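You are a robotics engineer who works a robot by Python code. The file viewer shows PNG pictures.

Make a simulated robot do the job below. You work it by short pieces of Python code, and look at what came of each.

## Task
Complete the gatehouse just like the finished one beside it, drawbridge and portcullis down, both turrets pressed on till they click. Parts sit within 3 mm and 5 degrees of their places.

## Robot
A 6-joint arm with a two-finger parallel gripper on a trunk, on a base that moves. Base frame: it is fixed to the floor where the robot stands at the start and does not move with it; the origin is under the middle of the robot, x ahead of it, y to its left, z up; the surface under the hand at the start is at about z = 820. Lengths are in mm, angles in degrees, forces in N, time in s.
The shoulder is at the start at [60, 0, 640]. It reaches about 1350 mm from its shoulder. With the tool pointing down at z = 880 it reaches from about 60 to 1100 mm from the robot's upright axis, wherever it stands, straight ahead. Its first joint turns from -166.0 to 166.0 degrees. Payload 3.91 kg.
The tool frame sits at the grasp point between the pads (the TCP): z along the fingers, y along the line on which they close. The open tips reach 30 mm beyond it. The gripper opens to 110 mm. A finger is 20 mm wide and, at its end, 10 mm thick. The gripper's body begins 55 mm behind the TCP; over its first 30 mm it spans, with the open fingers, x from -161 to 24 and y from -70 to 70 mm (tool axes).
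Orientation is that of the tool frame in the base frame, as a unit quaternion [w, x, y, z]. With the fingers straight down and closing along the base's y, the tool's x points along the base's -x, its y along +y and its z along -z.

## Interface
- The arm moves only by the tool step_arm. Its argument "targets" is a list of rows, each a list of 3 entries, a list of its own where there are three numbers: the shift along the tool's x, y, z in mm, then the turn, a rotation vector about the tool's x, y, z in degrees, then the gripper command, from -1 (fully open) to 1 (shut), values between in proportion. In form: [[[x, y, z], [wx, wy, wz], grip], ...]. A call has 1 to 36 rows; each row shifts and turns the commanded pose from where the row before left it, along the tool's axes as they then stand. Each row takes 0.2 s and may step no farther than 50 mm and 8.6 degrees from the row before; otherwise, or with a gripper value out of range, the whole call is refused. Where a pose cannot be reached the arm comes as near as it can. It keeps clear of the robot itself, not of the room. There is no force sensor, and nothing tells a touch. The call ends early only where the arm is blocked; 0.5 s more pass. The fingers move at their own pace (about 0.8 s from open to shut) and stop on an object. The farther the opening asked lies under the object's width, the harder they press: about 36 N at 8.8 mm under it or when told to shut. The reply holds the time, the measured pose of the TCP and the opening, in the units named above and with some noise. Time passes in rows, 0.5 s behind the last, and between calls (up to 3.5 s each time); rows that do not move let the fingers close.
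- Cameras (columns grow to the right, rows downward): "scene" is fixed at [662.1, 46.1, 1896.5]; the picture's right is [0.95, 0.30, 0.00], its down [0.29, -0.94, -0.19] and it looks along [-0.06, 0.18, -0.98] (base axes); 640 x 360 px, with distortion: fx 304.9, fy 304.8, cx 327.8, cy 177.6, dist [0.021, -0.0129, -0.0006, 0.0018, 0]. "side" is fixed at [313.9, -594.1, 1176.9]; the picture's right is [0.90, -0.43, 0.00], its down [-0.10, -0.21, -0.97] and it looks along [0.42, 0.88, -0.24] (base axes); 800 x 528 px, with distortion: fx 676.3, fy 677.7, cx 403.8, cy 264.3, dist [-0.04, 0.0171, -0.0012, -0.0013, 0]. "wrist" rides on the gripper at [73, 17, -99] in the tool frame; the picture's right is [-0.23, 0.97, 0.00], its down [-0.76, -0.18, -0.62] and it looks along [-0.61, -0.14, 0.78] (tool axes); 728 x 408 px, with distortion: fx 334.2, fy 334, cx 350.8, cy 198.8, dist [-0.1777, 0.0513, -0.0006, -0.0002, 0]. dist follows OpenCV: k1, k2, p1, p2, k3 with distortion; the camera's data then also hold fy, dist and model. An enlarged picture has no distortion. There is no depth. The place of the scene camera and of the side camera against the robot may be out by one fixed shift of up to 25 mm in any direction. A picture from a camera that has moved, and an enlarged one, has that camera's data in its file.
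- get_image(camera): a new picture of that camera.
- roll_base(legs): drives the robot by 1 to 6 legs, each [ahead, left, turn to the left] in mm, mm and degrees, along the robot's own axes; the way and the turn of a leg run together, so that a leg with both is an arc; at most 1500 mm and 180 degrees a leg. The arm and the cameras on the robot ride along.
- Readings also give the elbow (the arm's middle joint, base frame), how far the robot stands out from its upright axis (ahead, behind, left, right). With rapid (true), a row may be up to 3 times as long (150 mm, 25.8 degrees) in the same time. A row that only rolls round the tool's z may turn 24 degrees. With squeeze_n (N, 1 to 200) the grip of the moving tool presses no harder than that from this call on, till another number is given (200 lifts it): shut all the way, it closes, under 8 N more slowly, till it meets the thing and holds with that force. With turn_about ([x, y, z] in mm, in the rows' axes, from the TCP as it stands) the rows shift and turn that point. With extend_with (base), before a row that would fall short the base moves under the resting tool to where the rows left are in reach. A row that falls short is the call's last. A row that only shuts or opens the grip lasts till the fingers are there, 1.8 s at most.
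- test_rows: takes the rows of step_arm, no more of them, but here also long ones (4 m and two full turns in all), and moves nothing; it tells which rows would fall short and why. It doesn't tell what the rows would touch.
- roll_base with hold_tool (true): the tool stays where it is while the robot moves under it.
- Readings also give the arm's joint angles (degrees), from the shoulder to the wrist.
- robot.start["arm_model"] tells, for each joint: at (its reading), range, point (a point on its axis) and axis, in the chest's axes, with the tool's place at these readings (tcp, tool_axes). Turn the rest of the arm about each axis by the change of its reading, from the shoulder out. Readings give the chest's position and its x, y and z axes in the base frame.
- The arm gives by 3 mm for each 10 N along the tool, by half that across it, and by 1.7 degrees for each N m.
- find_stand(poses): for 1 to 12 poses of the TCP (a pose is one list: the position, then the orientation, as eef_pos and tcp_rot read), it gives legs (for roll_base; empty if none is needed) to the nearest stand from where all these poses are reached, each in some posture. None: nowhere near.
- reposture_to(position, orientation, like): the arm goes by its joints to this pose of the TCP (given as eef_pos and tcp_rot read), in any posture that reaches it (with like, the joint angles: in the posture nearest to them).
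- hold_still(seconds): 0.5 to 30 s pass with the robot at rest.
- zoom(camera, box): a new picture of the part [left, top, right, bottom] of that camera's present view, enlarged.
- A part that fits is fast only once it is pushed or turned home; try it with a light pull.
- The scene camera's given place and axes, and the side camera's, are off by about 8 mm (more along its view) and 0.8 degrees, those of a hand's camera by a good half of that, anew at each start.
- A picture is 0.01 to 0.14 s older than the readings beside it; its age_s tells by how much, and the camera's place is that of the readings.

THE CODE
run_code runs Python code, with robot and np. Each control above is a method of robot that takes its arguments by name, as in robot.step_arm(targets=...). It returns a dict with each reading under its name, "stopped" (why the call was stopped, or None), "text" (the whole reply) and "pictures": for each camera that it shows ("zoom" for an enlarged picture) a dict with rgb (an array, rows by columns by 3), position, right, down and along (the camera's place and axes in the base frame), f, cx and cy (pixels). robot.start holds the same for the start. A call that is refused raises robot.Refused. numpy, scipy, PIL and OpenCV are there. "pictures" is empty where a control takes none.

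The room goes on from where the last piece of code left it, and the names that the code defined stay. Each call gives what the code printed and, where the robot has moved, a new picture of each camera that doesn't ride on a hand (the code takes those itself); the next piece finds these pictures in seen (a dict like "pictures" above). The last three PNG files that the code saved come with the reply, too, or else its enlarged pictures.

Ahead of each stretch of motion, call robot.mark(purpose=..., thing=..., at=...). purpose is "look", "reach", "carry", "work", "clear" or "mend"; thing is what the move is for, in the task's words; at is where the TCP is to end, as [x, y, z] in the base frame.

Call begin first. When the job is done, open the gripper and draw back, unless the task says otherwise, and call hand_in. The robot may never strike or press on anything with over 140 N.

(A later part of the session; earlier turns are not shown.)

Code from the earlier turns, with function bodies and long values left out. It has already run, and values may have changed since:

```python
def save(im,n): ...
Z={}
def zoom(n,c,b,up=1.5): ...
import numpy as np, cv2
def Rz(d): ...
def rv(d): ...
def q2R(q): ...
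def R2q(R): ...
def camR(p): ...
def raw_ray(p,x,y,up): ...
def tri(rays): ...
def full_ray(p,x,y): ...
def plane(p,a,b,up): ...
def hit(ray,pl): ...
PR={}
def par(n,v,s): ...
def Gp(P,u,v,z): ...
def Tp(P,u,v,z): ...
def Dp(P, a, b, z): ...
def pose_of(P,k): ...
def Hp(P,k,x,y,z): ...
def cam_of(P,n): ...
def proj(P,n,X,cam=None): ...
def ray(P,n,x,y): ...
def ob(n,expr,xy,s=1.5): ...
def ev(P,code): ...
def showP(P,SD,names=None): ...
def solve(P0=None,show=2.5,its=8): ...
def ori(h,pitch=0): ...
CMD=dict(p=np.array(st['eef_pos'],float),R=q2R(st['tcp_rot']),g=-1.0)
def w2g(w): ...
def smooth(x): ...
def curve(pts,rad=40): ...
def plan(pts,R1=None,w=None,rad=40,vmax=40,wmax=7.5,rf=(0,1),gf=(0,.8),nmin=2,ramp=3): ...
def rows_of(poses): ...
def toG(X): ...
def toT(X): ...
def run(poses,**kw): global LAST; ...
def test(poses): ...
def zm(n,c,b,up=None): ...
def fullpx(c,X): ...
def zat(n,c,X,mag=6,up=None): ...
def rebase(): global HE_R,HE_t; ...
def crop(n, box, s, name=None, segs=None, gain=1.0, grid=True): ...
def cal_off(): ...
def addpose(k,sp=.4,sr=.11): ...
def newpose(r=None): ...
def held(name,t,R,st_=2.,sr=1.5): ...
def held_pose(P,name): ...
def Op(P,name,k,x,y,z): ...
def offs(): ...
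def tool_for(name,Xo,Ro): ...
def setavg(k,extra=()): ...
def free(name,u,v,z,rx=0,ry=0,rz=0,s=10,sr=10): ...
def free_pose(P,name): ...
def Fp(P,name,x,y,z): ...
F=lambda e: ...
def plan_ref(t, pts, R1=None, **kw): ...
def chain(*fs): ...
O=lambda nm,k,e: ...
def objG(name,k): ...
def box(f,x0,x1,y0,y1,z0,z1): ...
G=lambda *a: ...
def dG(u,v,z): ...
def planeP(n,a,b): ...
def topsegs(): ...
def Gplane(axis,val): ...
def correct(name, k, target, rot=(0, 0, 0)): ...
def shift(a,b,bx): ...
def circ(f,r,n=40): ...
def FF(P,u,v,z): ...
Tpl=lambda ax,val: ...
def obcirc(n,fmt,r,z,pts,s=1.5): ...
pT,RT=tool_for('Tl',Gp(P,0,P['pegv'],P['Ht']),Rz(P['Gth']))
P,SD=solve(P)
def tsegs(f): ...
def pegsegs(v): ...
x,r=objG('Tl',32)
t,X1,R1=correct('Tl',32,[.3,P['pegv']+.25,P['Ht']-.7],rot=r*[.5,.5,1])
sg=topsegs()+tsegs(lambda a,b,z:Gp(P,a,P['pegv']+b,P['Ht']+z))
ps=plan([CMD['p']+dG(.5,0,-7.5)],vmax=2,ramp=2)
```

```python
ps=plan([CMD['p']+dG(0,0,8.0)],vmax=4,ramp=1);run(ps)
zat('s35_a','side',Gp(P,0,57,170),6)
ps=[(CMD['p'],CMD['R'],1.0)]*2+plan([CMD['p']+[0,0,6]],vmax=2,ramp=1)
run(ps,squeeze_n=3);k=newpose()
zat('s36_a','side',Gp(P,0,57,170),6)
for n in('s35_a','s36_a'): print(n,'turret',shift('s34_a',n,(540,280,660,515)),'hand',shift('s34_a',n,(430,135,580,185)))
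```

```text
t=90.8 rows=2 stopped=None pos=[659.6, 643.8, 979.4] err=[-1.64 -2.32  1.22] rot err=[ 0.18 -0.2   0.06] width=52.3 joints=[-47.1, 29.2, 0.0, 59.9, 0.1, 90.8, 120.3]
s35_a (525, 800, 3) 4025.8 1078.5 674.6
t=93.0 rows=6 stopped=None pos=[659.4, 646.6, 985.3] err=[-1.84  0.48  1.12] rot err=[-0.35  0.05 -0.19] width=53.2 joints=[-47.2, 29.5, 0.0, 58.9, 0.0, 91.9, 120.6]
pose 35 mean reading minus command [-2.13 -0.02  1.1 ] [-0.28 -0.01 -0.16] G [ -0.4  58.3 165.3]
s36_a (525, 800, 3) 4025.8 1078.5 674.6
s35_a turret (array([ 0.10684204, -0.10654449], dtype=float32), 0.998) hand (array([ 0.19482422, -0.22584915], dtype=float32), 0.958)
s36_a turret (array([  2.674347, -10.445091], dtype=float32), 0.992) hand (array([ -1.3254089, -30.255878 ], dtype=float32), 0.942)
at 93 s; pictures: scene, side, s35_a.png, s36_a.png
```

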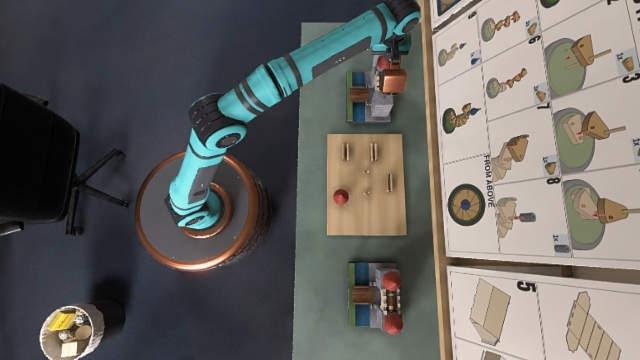

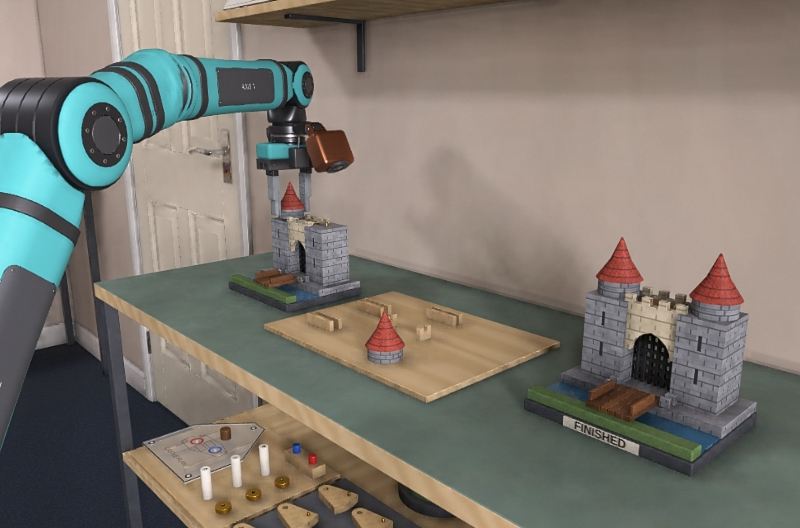

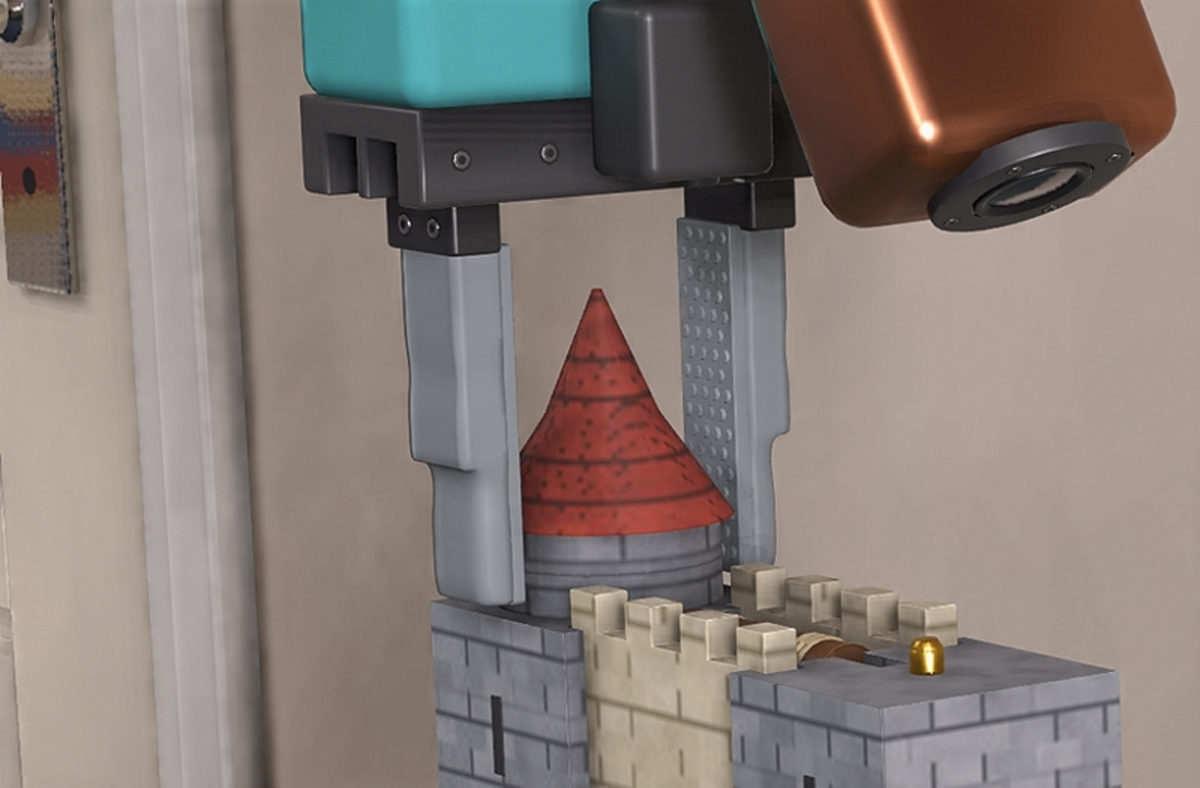

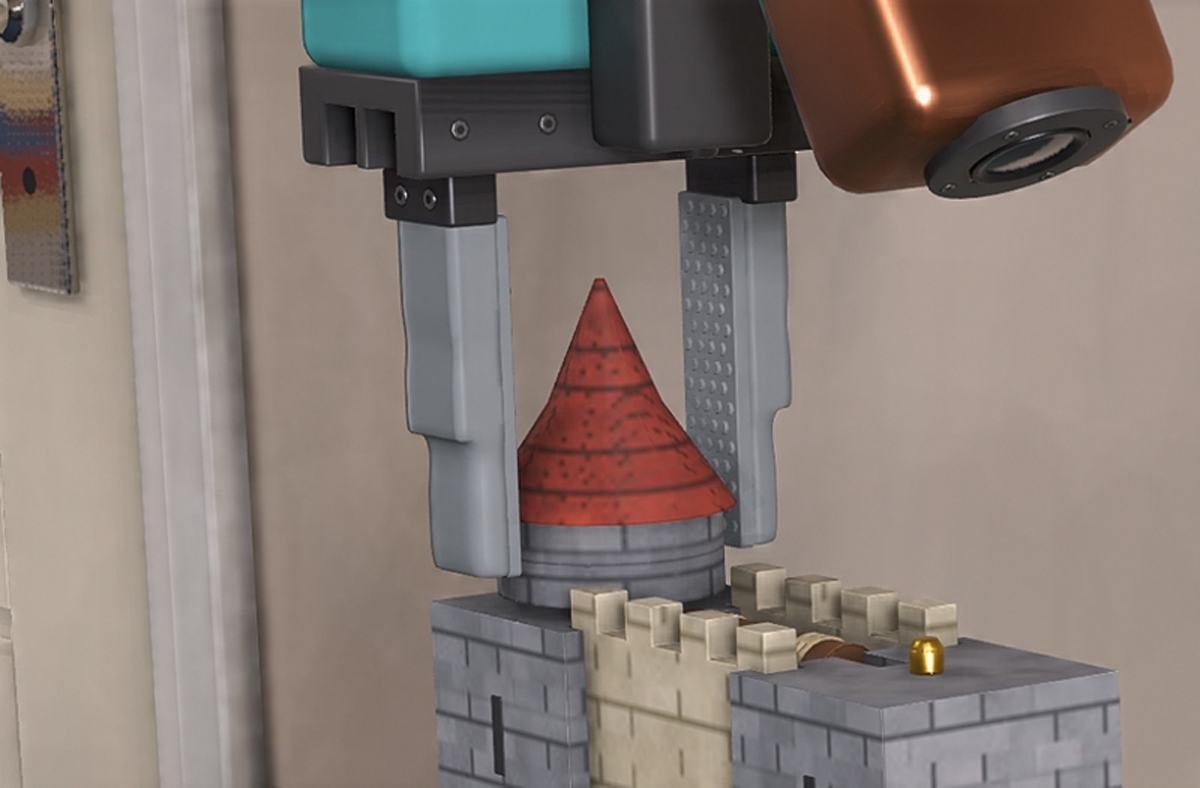

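```python
zm('w36_a','wrist',[170,10,570,280]);zat('c36_a','scene',Gp(P,0,30,130),6);zat('s36_b','side',Gp(P,0,57,170),6)
print(shift('s36_a','s36_b',(540,270,660,505)))
for nm,bx in [('apex',(575,280,620,330)),('ring',(560,350,640,410)),('rim',(560,490,700,545)),('base',(590,545,715,585))]: print(nm,shift('s34_a','s36_b',bx))
sg=topsegs()+tsegs(lambda a,b,z:Gp(P,a,P['pegv']+b,P['Ht']+z))
a=crop('s34_a',(470,480,770,640),4,gain=1.3);b=crop('s36_b',(470,480,770,640),4,gain=1.3);save(np.vstack([a,b]),'k1.png')
a=crop('w34_a',(370,170,710,600),2,gain=1.5);b=crop('w36_a',(370,170,710,600),2,gain=1.5);save(np.hstack([a,b]),'k2.png')
crop('c36_a',(500,140,720,380),3,'k3',segs=sg,gain=1.2)
```

```text
w36_a (409, 728, 3) 448.3 331.4 288.9
c36_a (358, 640, 3) 1825.5 -11.3 808.6
s36_b (525, 800, 3) 4025.8 1078.5 674.6
(array([ 0.00082397, -0.00061798], dtype=float32), 0.999)
apex (array([  2.8332825, -10.507828 ], dtype=float32), 0.989)
ring (array([  2.6816711, -10.517075 ], dtype=float32), 0.976)
rim (array([  1.6469421, -10.344818 ], dtype=float32), 0.968)
base (array([  1.8110046, -10.18959  ], dtype=float32), 0.966)
at 93 s; pictures: k1.png, k2.png, k3.png
```

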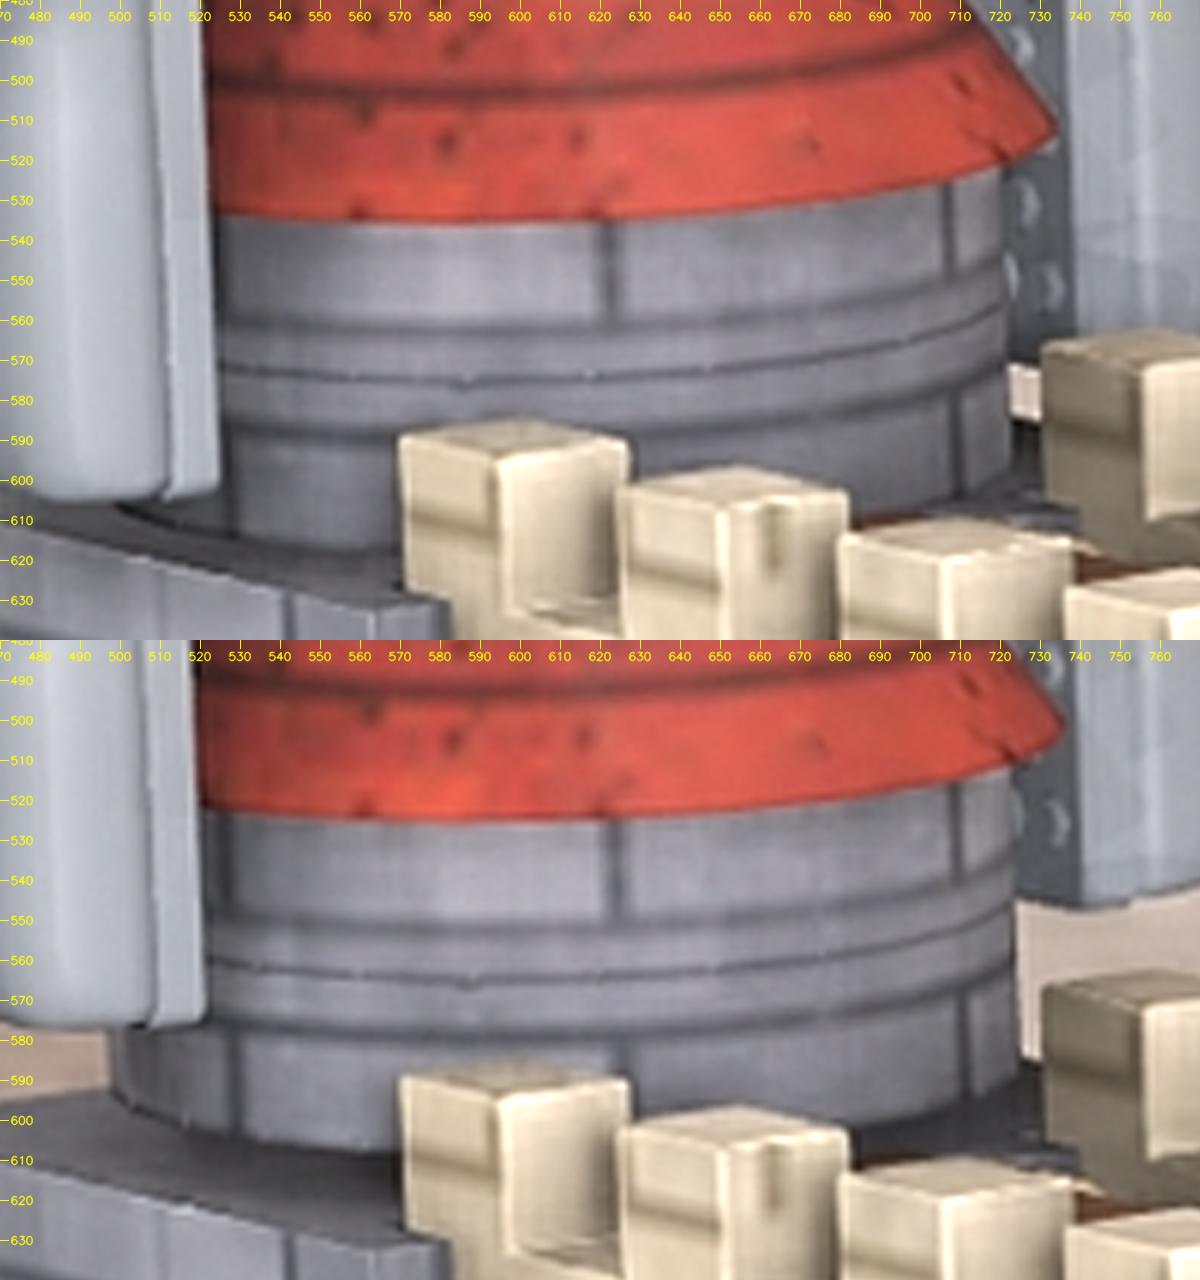

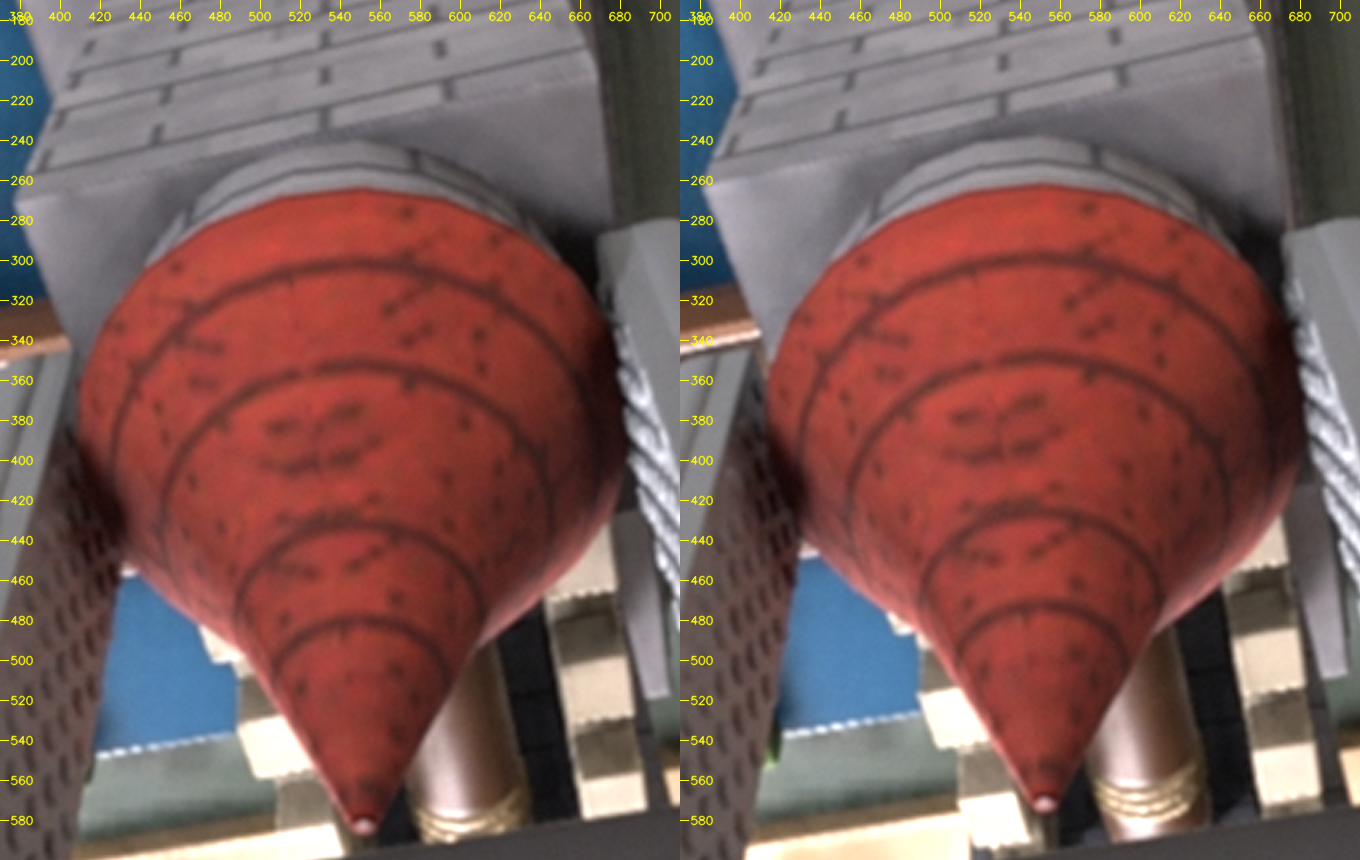

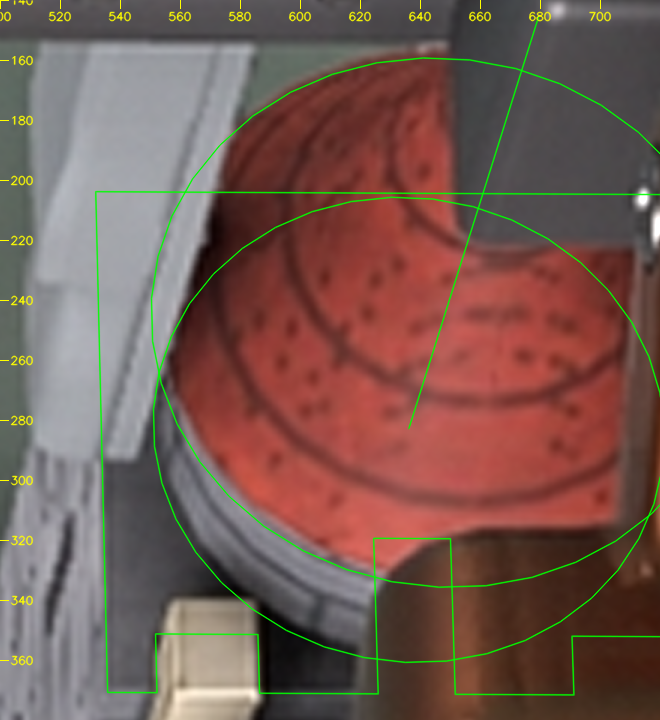

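```python
robot.mark(purpose='mend',thing='left turret',at=pT.round(1).tolist())
r=run([(CMD['p'],CMD['R'],1.0)],squeeze_n=1.5)
zat('s37_a','side',Gp(P,0,57,170),6)
print('turret',shift('s36_b','s37_a',(540,270,660,505)),'hand',shift('s36_b','s37_a',(430,105,580,155)),'finger',shift('s36_b','s37_a',(385,170,500,260)))
print(r['text'])
```

```text
t=93.2 rows=1 stopped=None pos=[659.4, 646.6, 985.2] err=[-1.84  0.48  1.02] rot err=[-0.35  0.05 -0.19] width=53.2 joints=[-47.2, 29.5, 0.0, 58.9, 0.0, 91.9, 120.6]
s37_a (525, 800, 3) 4025.8 1078.5 674.6
turret (array([0.03593445, 0.19896698], dtype=float32), 0.996) hand (array([0.02526855, 0.16333008], dtype=float32), 0.989) finger (array([0.0460968 , 0.15383148], dtype=float32), 0.998)
time: 93.2
eef_pos: [659.4, 646.6, 985.2]
tcp_rot: [0.0, 0.598, 0.802, -0.006]
gripper_width: 53.2
joint angles: [-47.2, 29.5, 0.0, 58.9, 0.0, 91.9, 120.6]
elbow: [284.9, 242.7, 1135.7]
joints allow a turn about the tool's z of: [50.0, -290.0]
robot x, y, heading: [-0.4, -7.9, -0.1]
stands out: [740.0, 305.0, 747.0, 305.0]
chest position: [63.1, 0.7, 640.1]
chest axes: [[1.0, 0.0, -0.004], [0.0, 1.0, -0.0033], [0.004, 0.0033, 1.0]]
at 93 s; pictures: scene, side, s37_a.png
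```

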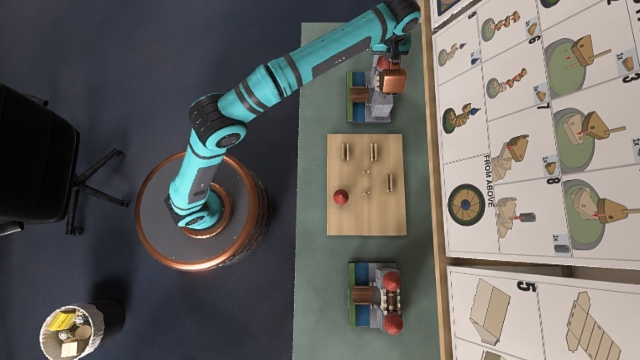

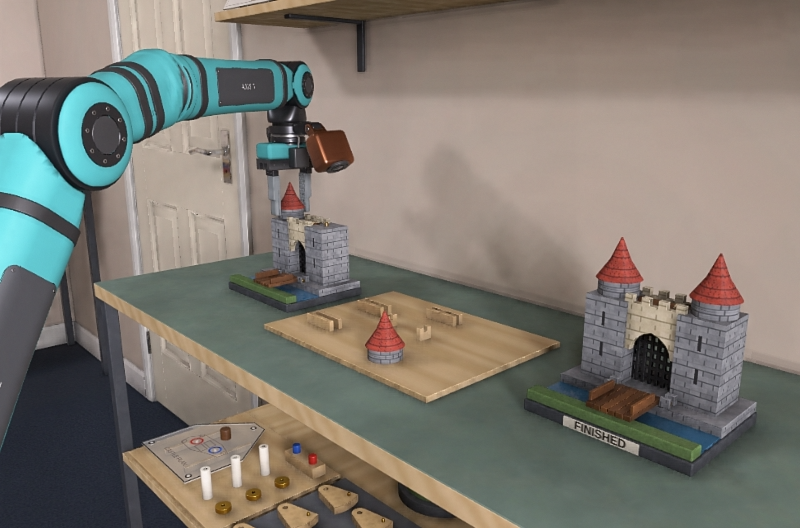

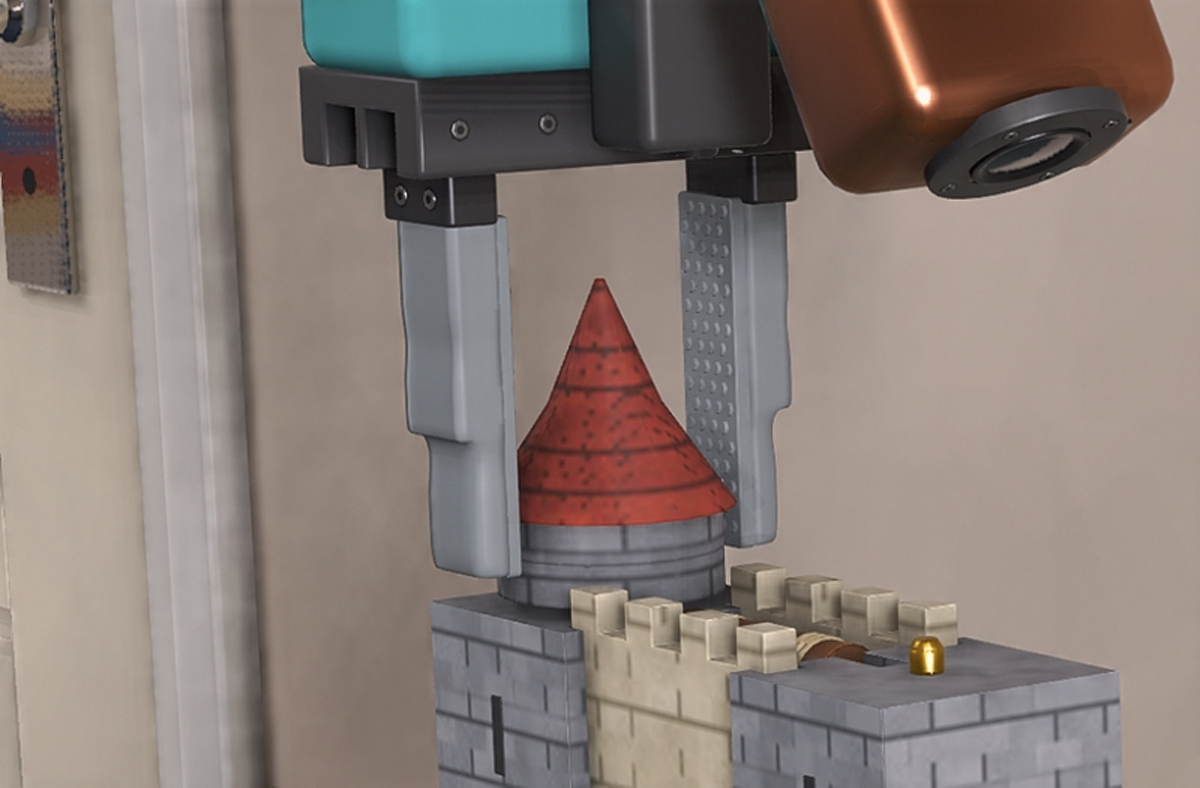

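```python
run(plan([CMD['p']+[0,0,2.6]],vmax=1.5,ramp=1))
zat('s38_a','side',Gp(P,0,57,170),6)
print('turret',shift('s37_a','s38_a',(540,270,660,505)),'hand',shift('s37_a','s38_a',(430,105,580,155)))
```

```text
t=94.0 rows=2 stopped=None pos=[661.1, 647.2, 987.3] err=[-0.14  1.08  0.52] rot err=[-0.35  0.05 -0.19] width=53.2 joints=[-47.2, 29.6, 0.0, 58.4, -0.1, 92.3, 120.6]
s38_a (525, 800, 3) 4025.8 1078.5 674.6
turret (array([  0.33366394, -13.534515  ], dtype=float32), 0.993) hand (array([ -0.16145325, -14.383558  ], dtype=float32), 0.925)
at 94 s; pictures: scene, side, s38_a.png
```

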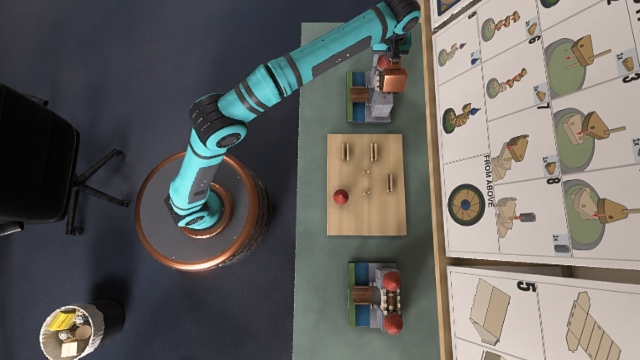

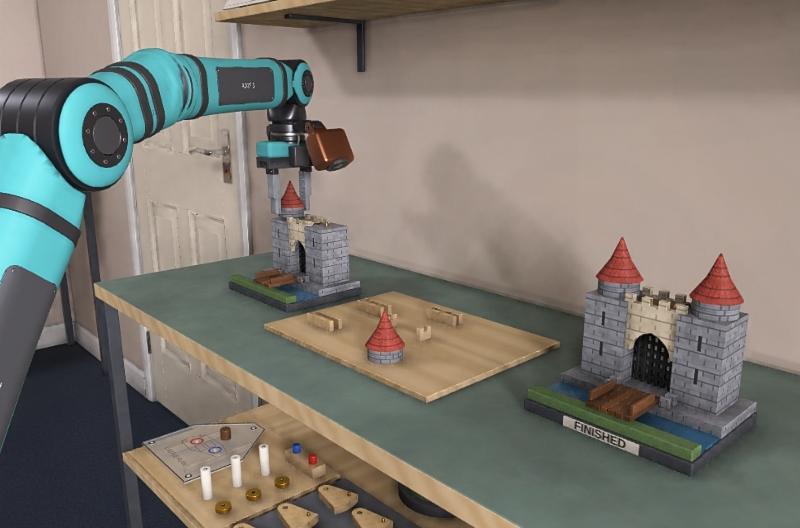

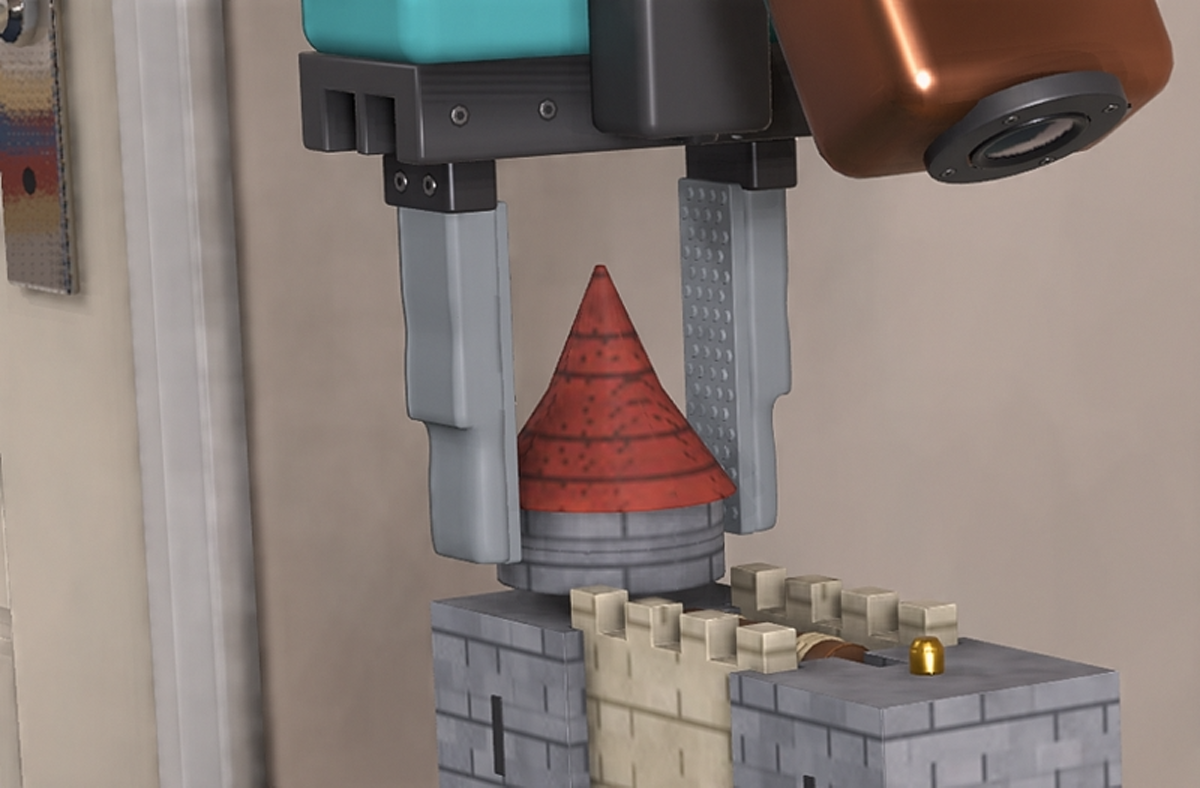

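```python
run([(CMD['p'],CMD['R'],1.0)]*2+plan([CMD['p']+[0,0,4.2]],vmax=2.2,ramp=1),squeeze_n=200);k=newpose();print(k)
zm('w39_a','wrist',[170,10,570,280]);zat('s39_a','side',Gp(P,0,57,170),6);zat('c39_a','scene',Gp(P,0,30,130),6)
```

```text
t=95.4 rows=4 stopped=None pos=[659.5, 645.6, 992.0] err=[-1.74 -0.52  1.02] rot err=[ 0.11  0.28 -0.19] width=52.2 joints=[-47.1, 29.5, 0.0, 58.1, 0.4, 92.5, 120.5]
pose 36 mean reading minus command [-2.05 -0.28  0.8 ] [ 0.17  0.21 -0.21] G [ -0.4  58.  171.8]
36
w39_a (409, 728, 3) 448.3 331.4 288.9
s39_a (525, 800, 3) 4025.8 1078.5 674.6
c39_a (358, 640, 3) 1825.5 -11.3 808.6
at 95 s; pictures: scene, side, w39_a.png, s39_a.png, c39_a.png
```

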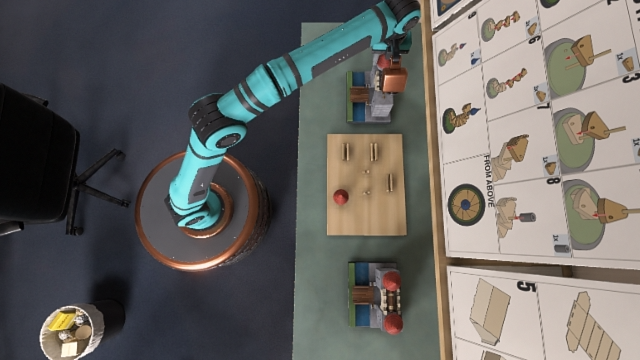

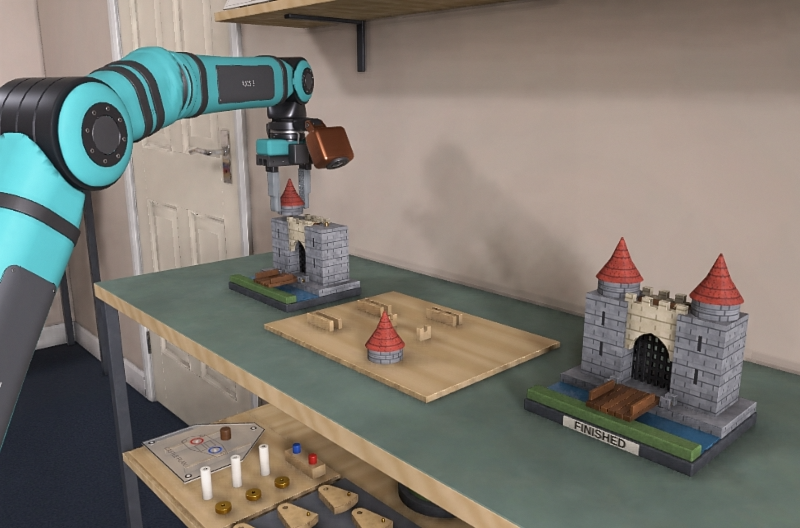

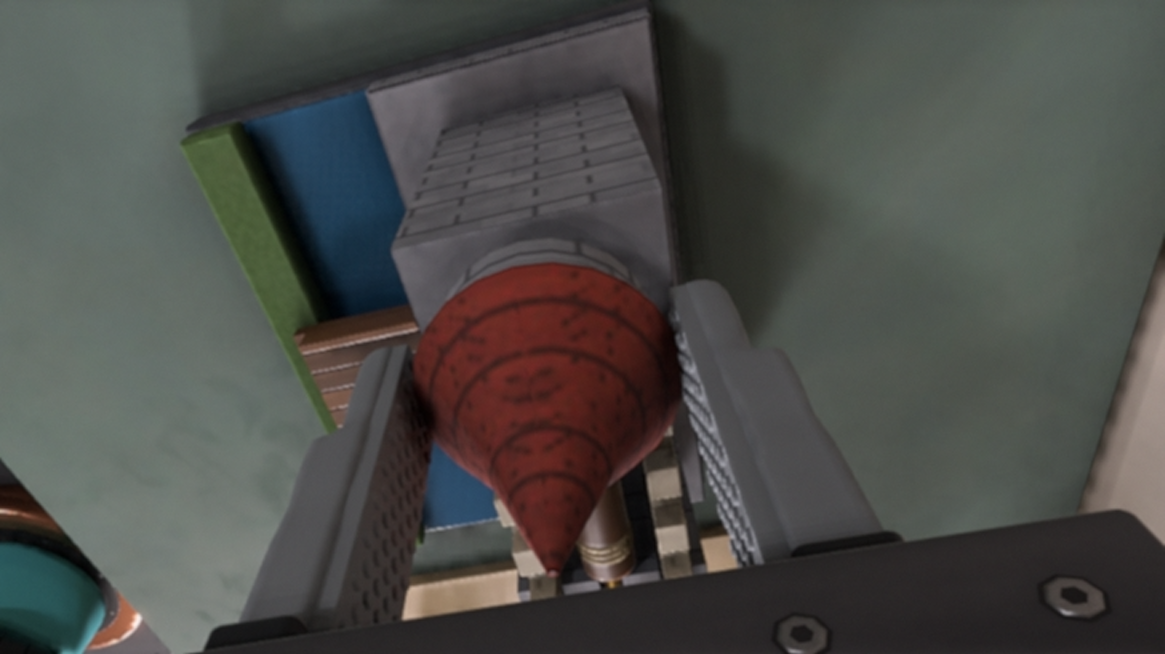

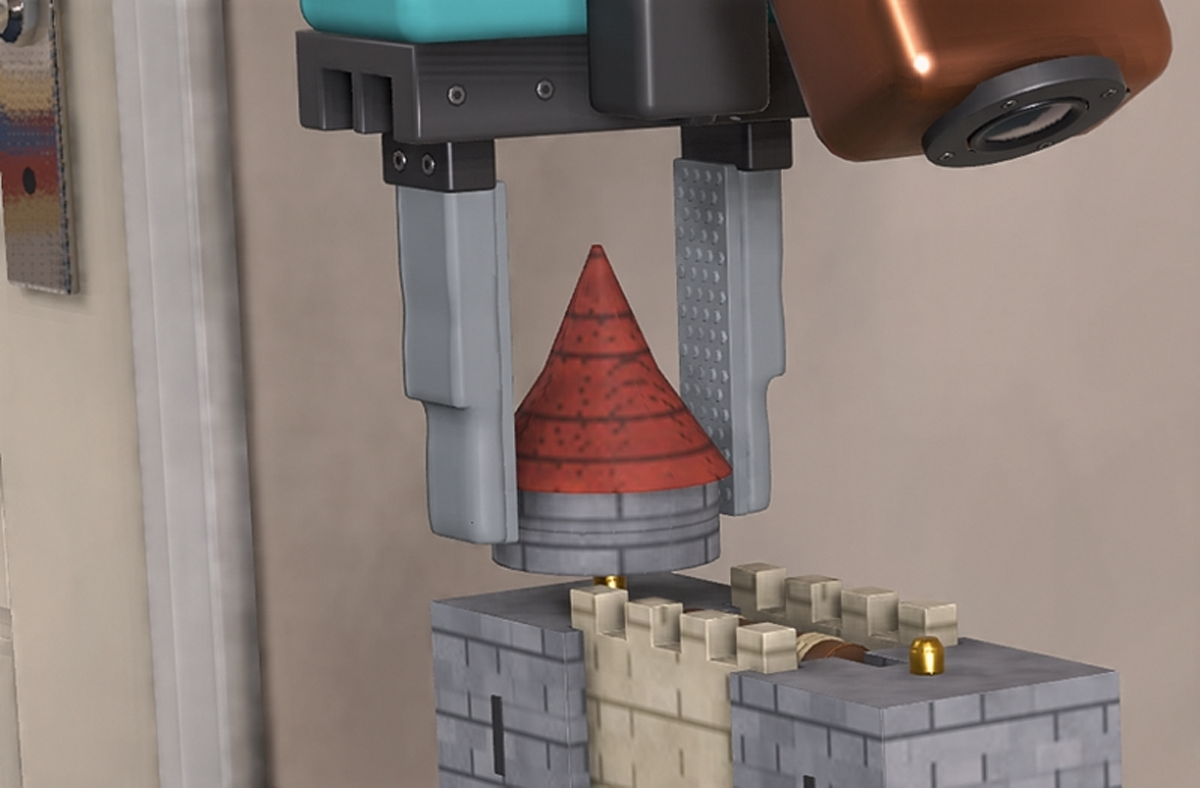

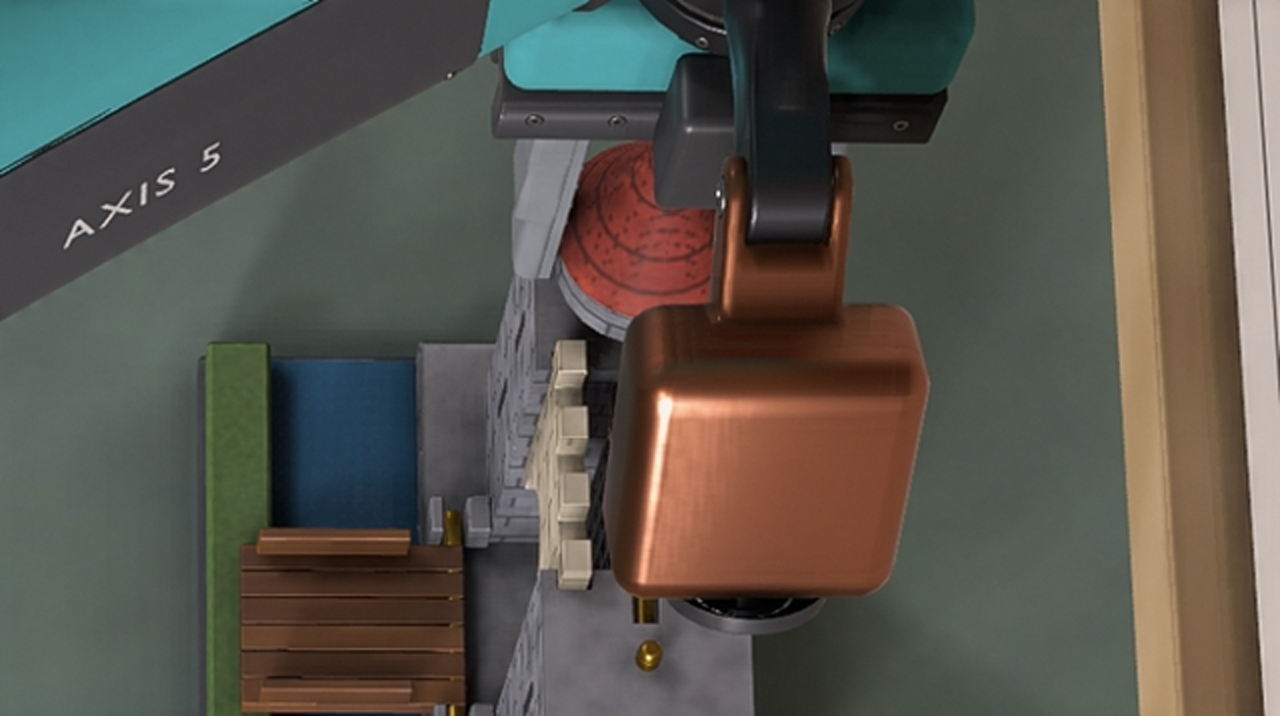

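```python
setavg(36,[Z['w39_a']]);addpose(36)
for e,q in [('G(-a,vo,Ht)',(391,250)),('G(a,vo,Ht)',(660,189)),('G(-a,vo,Hp)',(443,129)),('G(a,vo,Hp)',(621,87)),('G(pfu,pv,Hp)',(368,93)),('G(bu0,pv,Hb)',(181,144)),('G(pbu,-pv,Hp)',(705,500))]: ob('w39_a',e,q,1.8)
t0,R0_=held_pose(P,'Tl');held('Tm',t0+[-1,0,3.7],R0_,1.5,1.)
for n_ in list(PR):
    if n_ not in P: P[n_]=PR[n_][0]
ob('w39_a',O('Tm',36,'0,0,Tuh'),(553,571),1.7);ob('s39_a',O('Tm',36,'0,0,Tuh'),(597,246),1.3)
ob('s39_a','H(36,-sx,-sy2,sz)',(456,95));ob('s39_a','H(36,-sx,-sy1,sz)',(545,89))
for y,q in [('-sy2',(534,120)),('-sy1',(617,121)),('sy2',(900,125))]: ob('c39_a',f'H(36,-sx,{y},sz)',q,1.5)
fm='Op(P,"Tm",36,{})'
obcirc('s39_a',fm,'rb','0',[(492.5,560),(720,553),(600,575),(660,572)],1.3)
obcirc('s39_a',fm,'rr','hr',[(732,471),(600,493)],1.3)
obcirc('w39_a',fm,'rr','hr',[(550,262),(415,372),(470,281),(640,291)],1.5)
obcirc('w39_a',fm,'rb','0',[(548,238)],1.5)
P,SD=solve(P);print(objG('Tm',36),held_pose(P,'Tm')[0],P['rr'],P['rb'],P['hr'])
sg=topsegs()+tsegs(lambda *a:Op(P,'Tm',36,*a))+pegsegs(P['pegv'])
crop('w39_a',(370,170,710,600),2,'k1',segs=sg,gain=1.7);crop('s39_a',(470,430,770,630),4,'k2',segs=sg,gain=1.2);crop('c39_a',(520,130,700,360),3.5,'k3',segs=sg,gain=1.2)
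```

```text
rms 0.59 743 last step 0.0
   s_unf2 G(pfu,pv,Hp) [142. 581.] [-1.  -4.8]
(array([ -0.34435088,  57.39856606, 134.85107052]), array([0.65109002, 0.31160008, 0.00705899])) [-0.88081723  0.27060712 37.14232154] 26.772506613648844 23.900428623491436 17.756270255023754
at 95 s; pictures: k1.png, k2.png, k3.png
```

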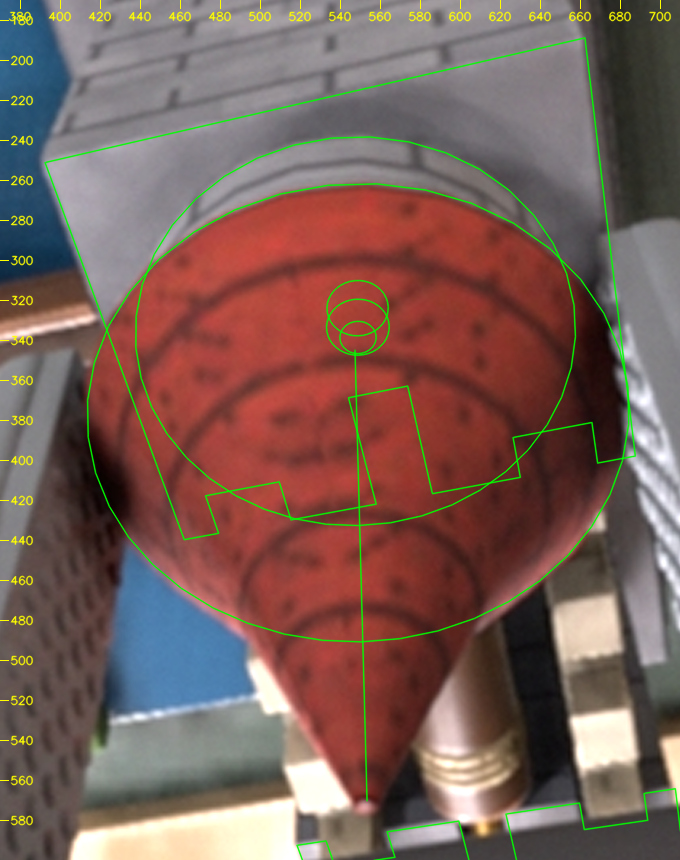

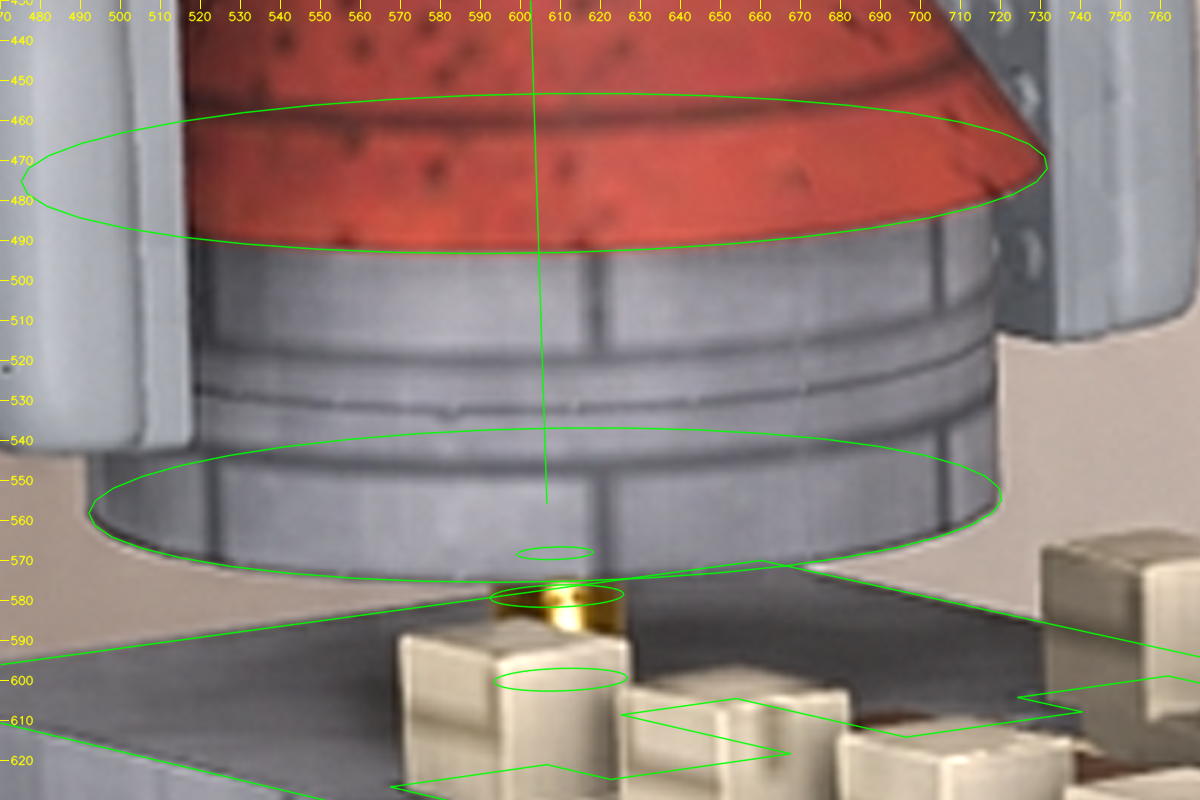

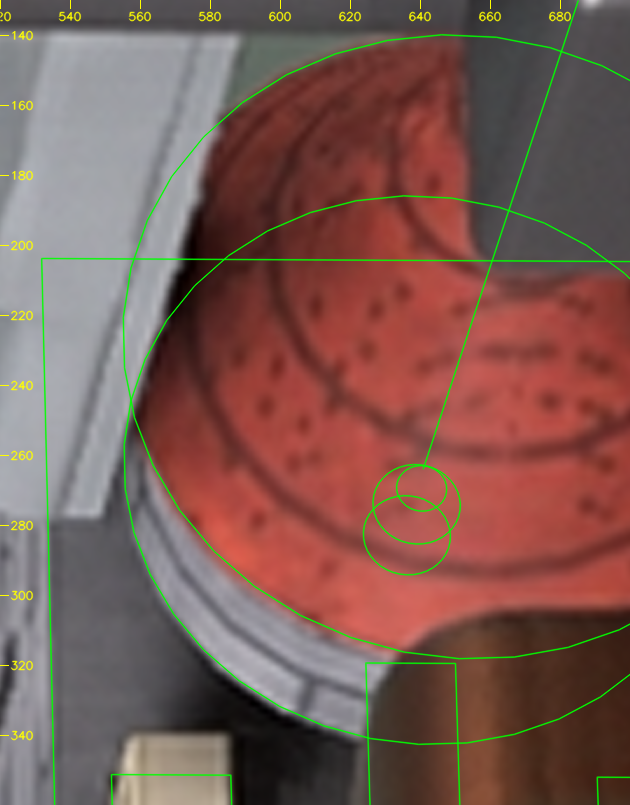

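```python
robot.mark(purpose='work',thing='left turret',at=(pT+[0,0,3.2]).round(1).tolist())
t,X1,R1=correct('Tm',36,[.15,P['pegv']+.1,P['Ht']],rot=(0.1,0.1,0))
ps=plan_ref(t,[X1+[0,0,8.8],X1,X1-[0,0,13.5]],R1,rad=.5,vmax=2.5,rf=(0,.15));ps.append(ps[-1])
run(ps);k=newpose()
zm('w40_a','wrist',[170,10,570,280]);zat('s40_a','side',Gp(P,0,57,170),6)
print('turret vs first press',shift('s34_a','s40_a',(540,280,660,515)),'in hand',shift('w39_a','w40_a',(470,290,630,520)))
```

```text
t=98.3 rows=13 stopped=None pos=[659.3, 647.0, 982.8] err=[-2.17  0.38 14.83] rot err=[ 0.42  0.04 -0.18] width=52.2 joints=[-47.2, 29.5, 0.0, 59.3, -0.2, 91.2, 120.6]
pose 37 mean reading minus command [-2.31  0.23 15.07] [ 0.41 -0.04 -0.13] G [-1.00e-01  5.90e+01  1.63e+02]
w40_a (409, 728, 3) 448.3 331.4 288.9
s40_a (525, 800, 3) 4025.8 1078.5 674.6
turret vs first press (array([ 0.33796692, -0.0635376 ], dtype=float32), 0.994) in hand (array([ 0.12158203, -0.45117188], dtype=float32), 0.78)
at 98 s; pictures: scene, side, w40_a.png, s40_a.png
```

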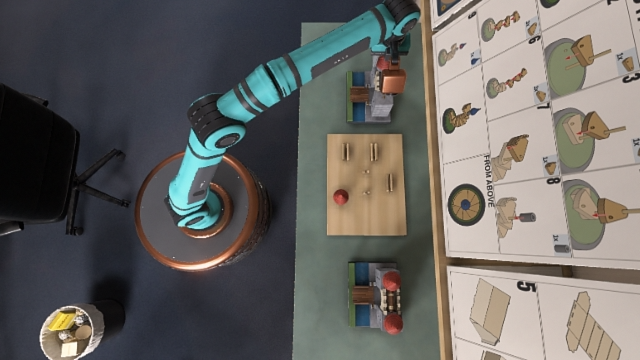

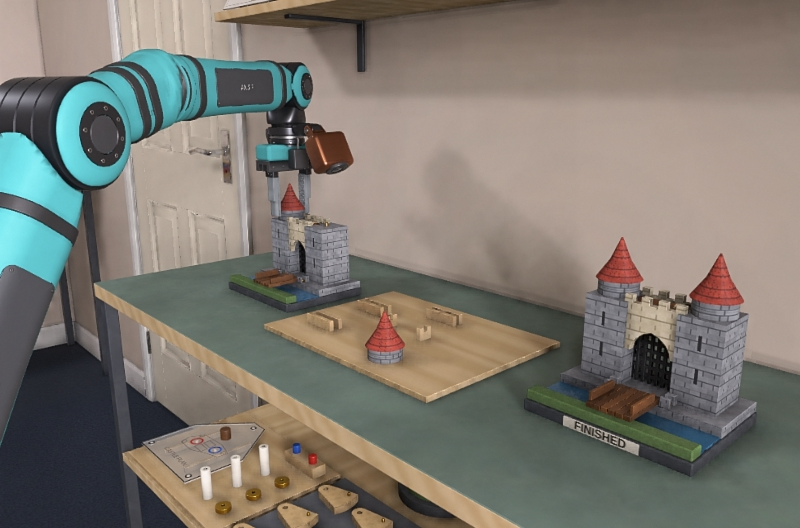

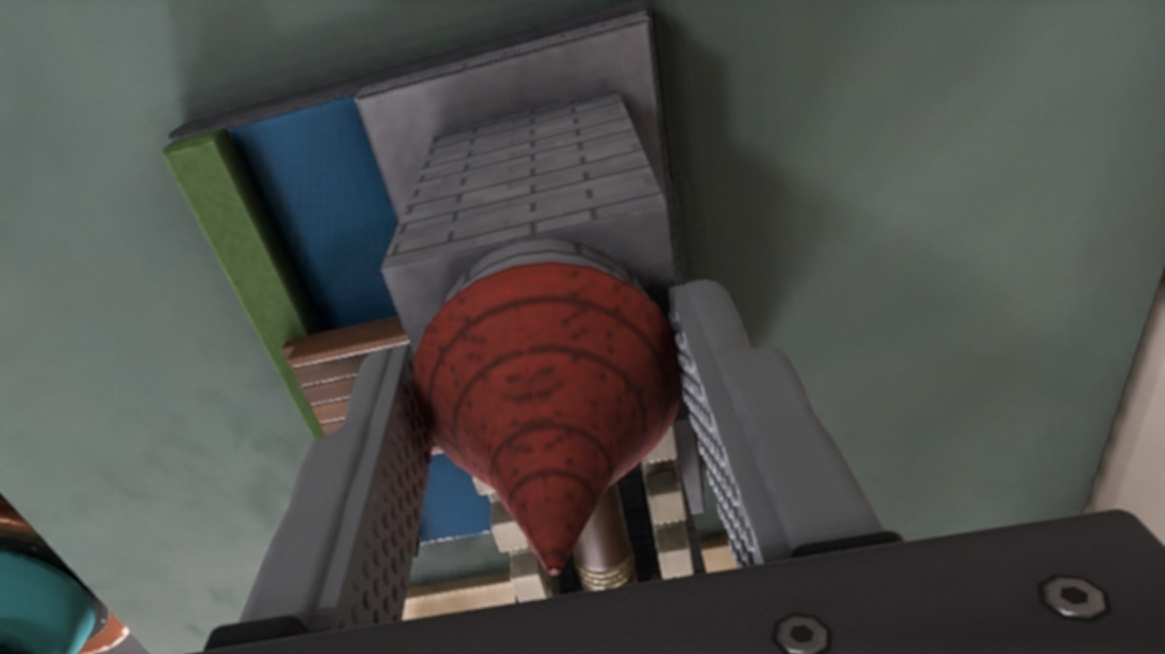

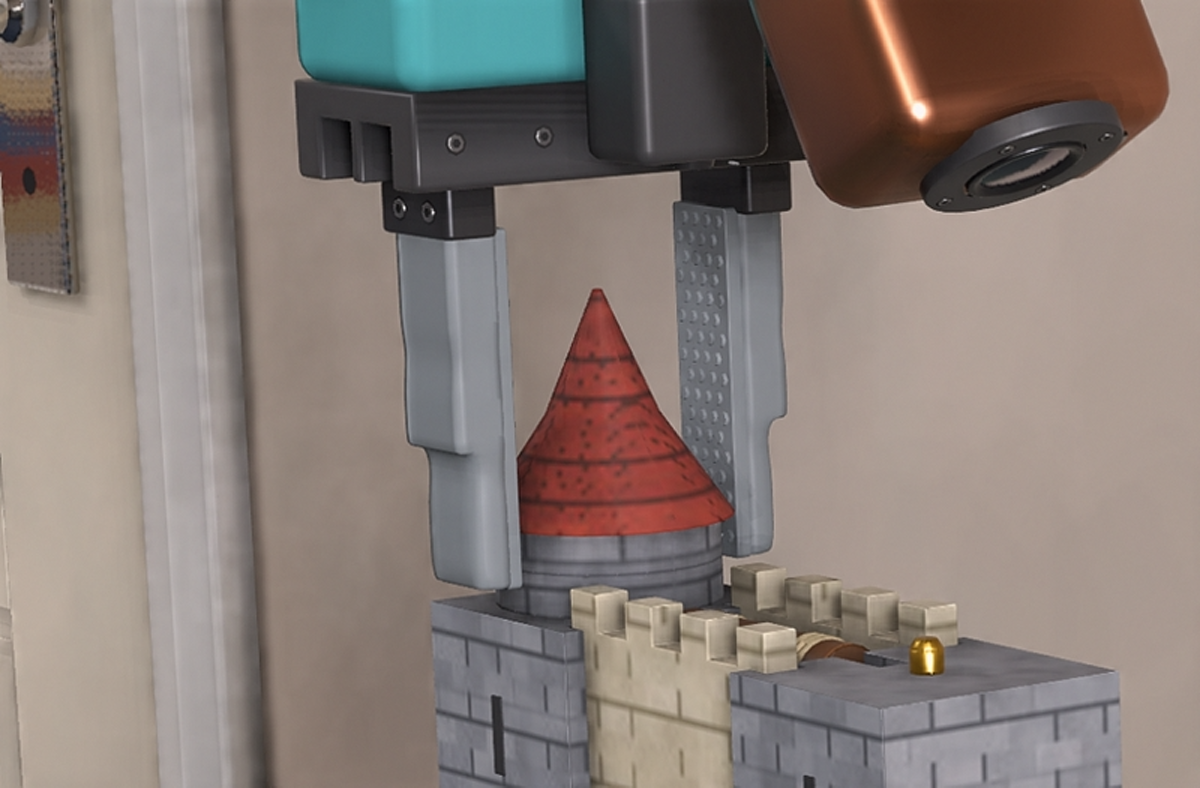

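```python
run(plan([CMD['p']+dG(0,0,13.2)],vmax=4,ramp=1))
run([(CMD['p'],CMD['R'],1.0)]*3,squeeze_n=1.5)
zat('s41_a','side',Gp(P,0,57,170),6)
print('turret',shift('s40_a','s41_a',(540,280,660,515)),'hand',shift('s40_a','s41_a',(430,120,580,170)))
run(plan([CMD['p']+[0,0,4]],vmax=1.1,ramp=1));k=newpose()
zat('s42_a','side',Gp(P,0,57,170),6)
print('turret',shift('s40_a','s42_a',(540,280,660,515)),'hand',shift('s40_a','s42_a',(430,120,580,170)))
```

```text
t=99.3 rows=4 stopped=None pos=[659.4, 647.1, 982.8] err=[-2.07  0.48  1.63] rot err=[ 0.33  0.11 -0.18] width=52.2 joints=[-47.2, 29.4, 0.0, 59.3, -0.2, 91.3, 120.6]
t=100.2 rows=3 stopped=None pos=[659.6, 647.3, 982.7] err=[-1.87  0.68  1.53] rot err=[-0.11  0.29 -0.09] width=53.0 joints=[-47.3, 29.6, 0.0, 59.0, -0.4, 91.9, 120.6]
s41_a (525, 800, 3) 4025.8 1078.5 674.6
turret (array([ 0.15513611, -0.11455536], dtype=float32), 0.997) hand (array([ 1.5874329, -1.992199 ], dtype=float32), 0.947)
t=102.0 rows=5 stopped=None pos=[660.2, 647.1, 984.2] err=[-1.27  0.48 -0.97] rot err=[-0.25  0.11 -0.09] width=53.2 joints=[-47.3, 29.6, 0.0, 58.8, -0.5, 92.1, 120.6]
pose 38 mean reading minus command [-1.31  0.16 -0.77] [-0.2   0.07 -0.06] G [  0.8  58.7 164.4]
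s42_a (525, 800, 3) 4025.8 1078.5 674.6
turret (array([ 0.80049133, -0.19141388], dtype=float32), 0.986) hand (array([  0.7579651, -11.5539665], dtype=float32), 0.868)
at 102 s; pictures: scene, side, s41_a.png, s42_a.png
```

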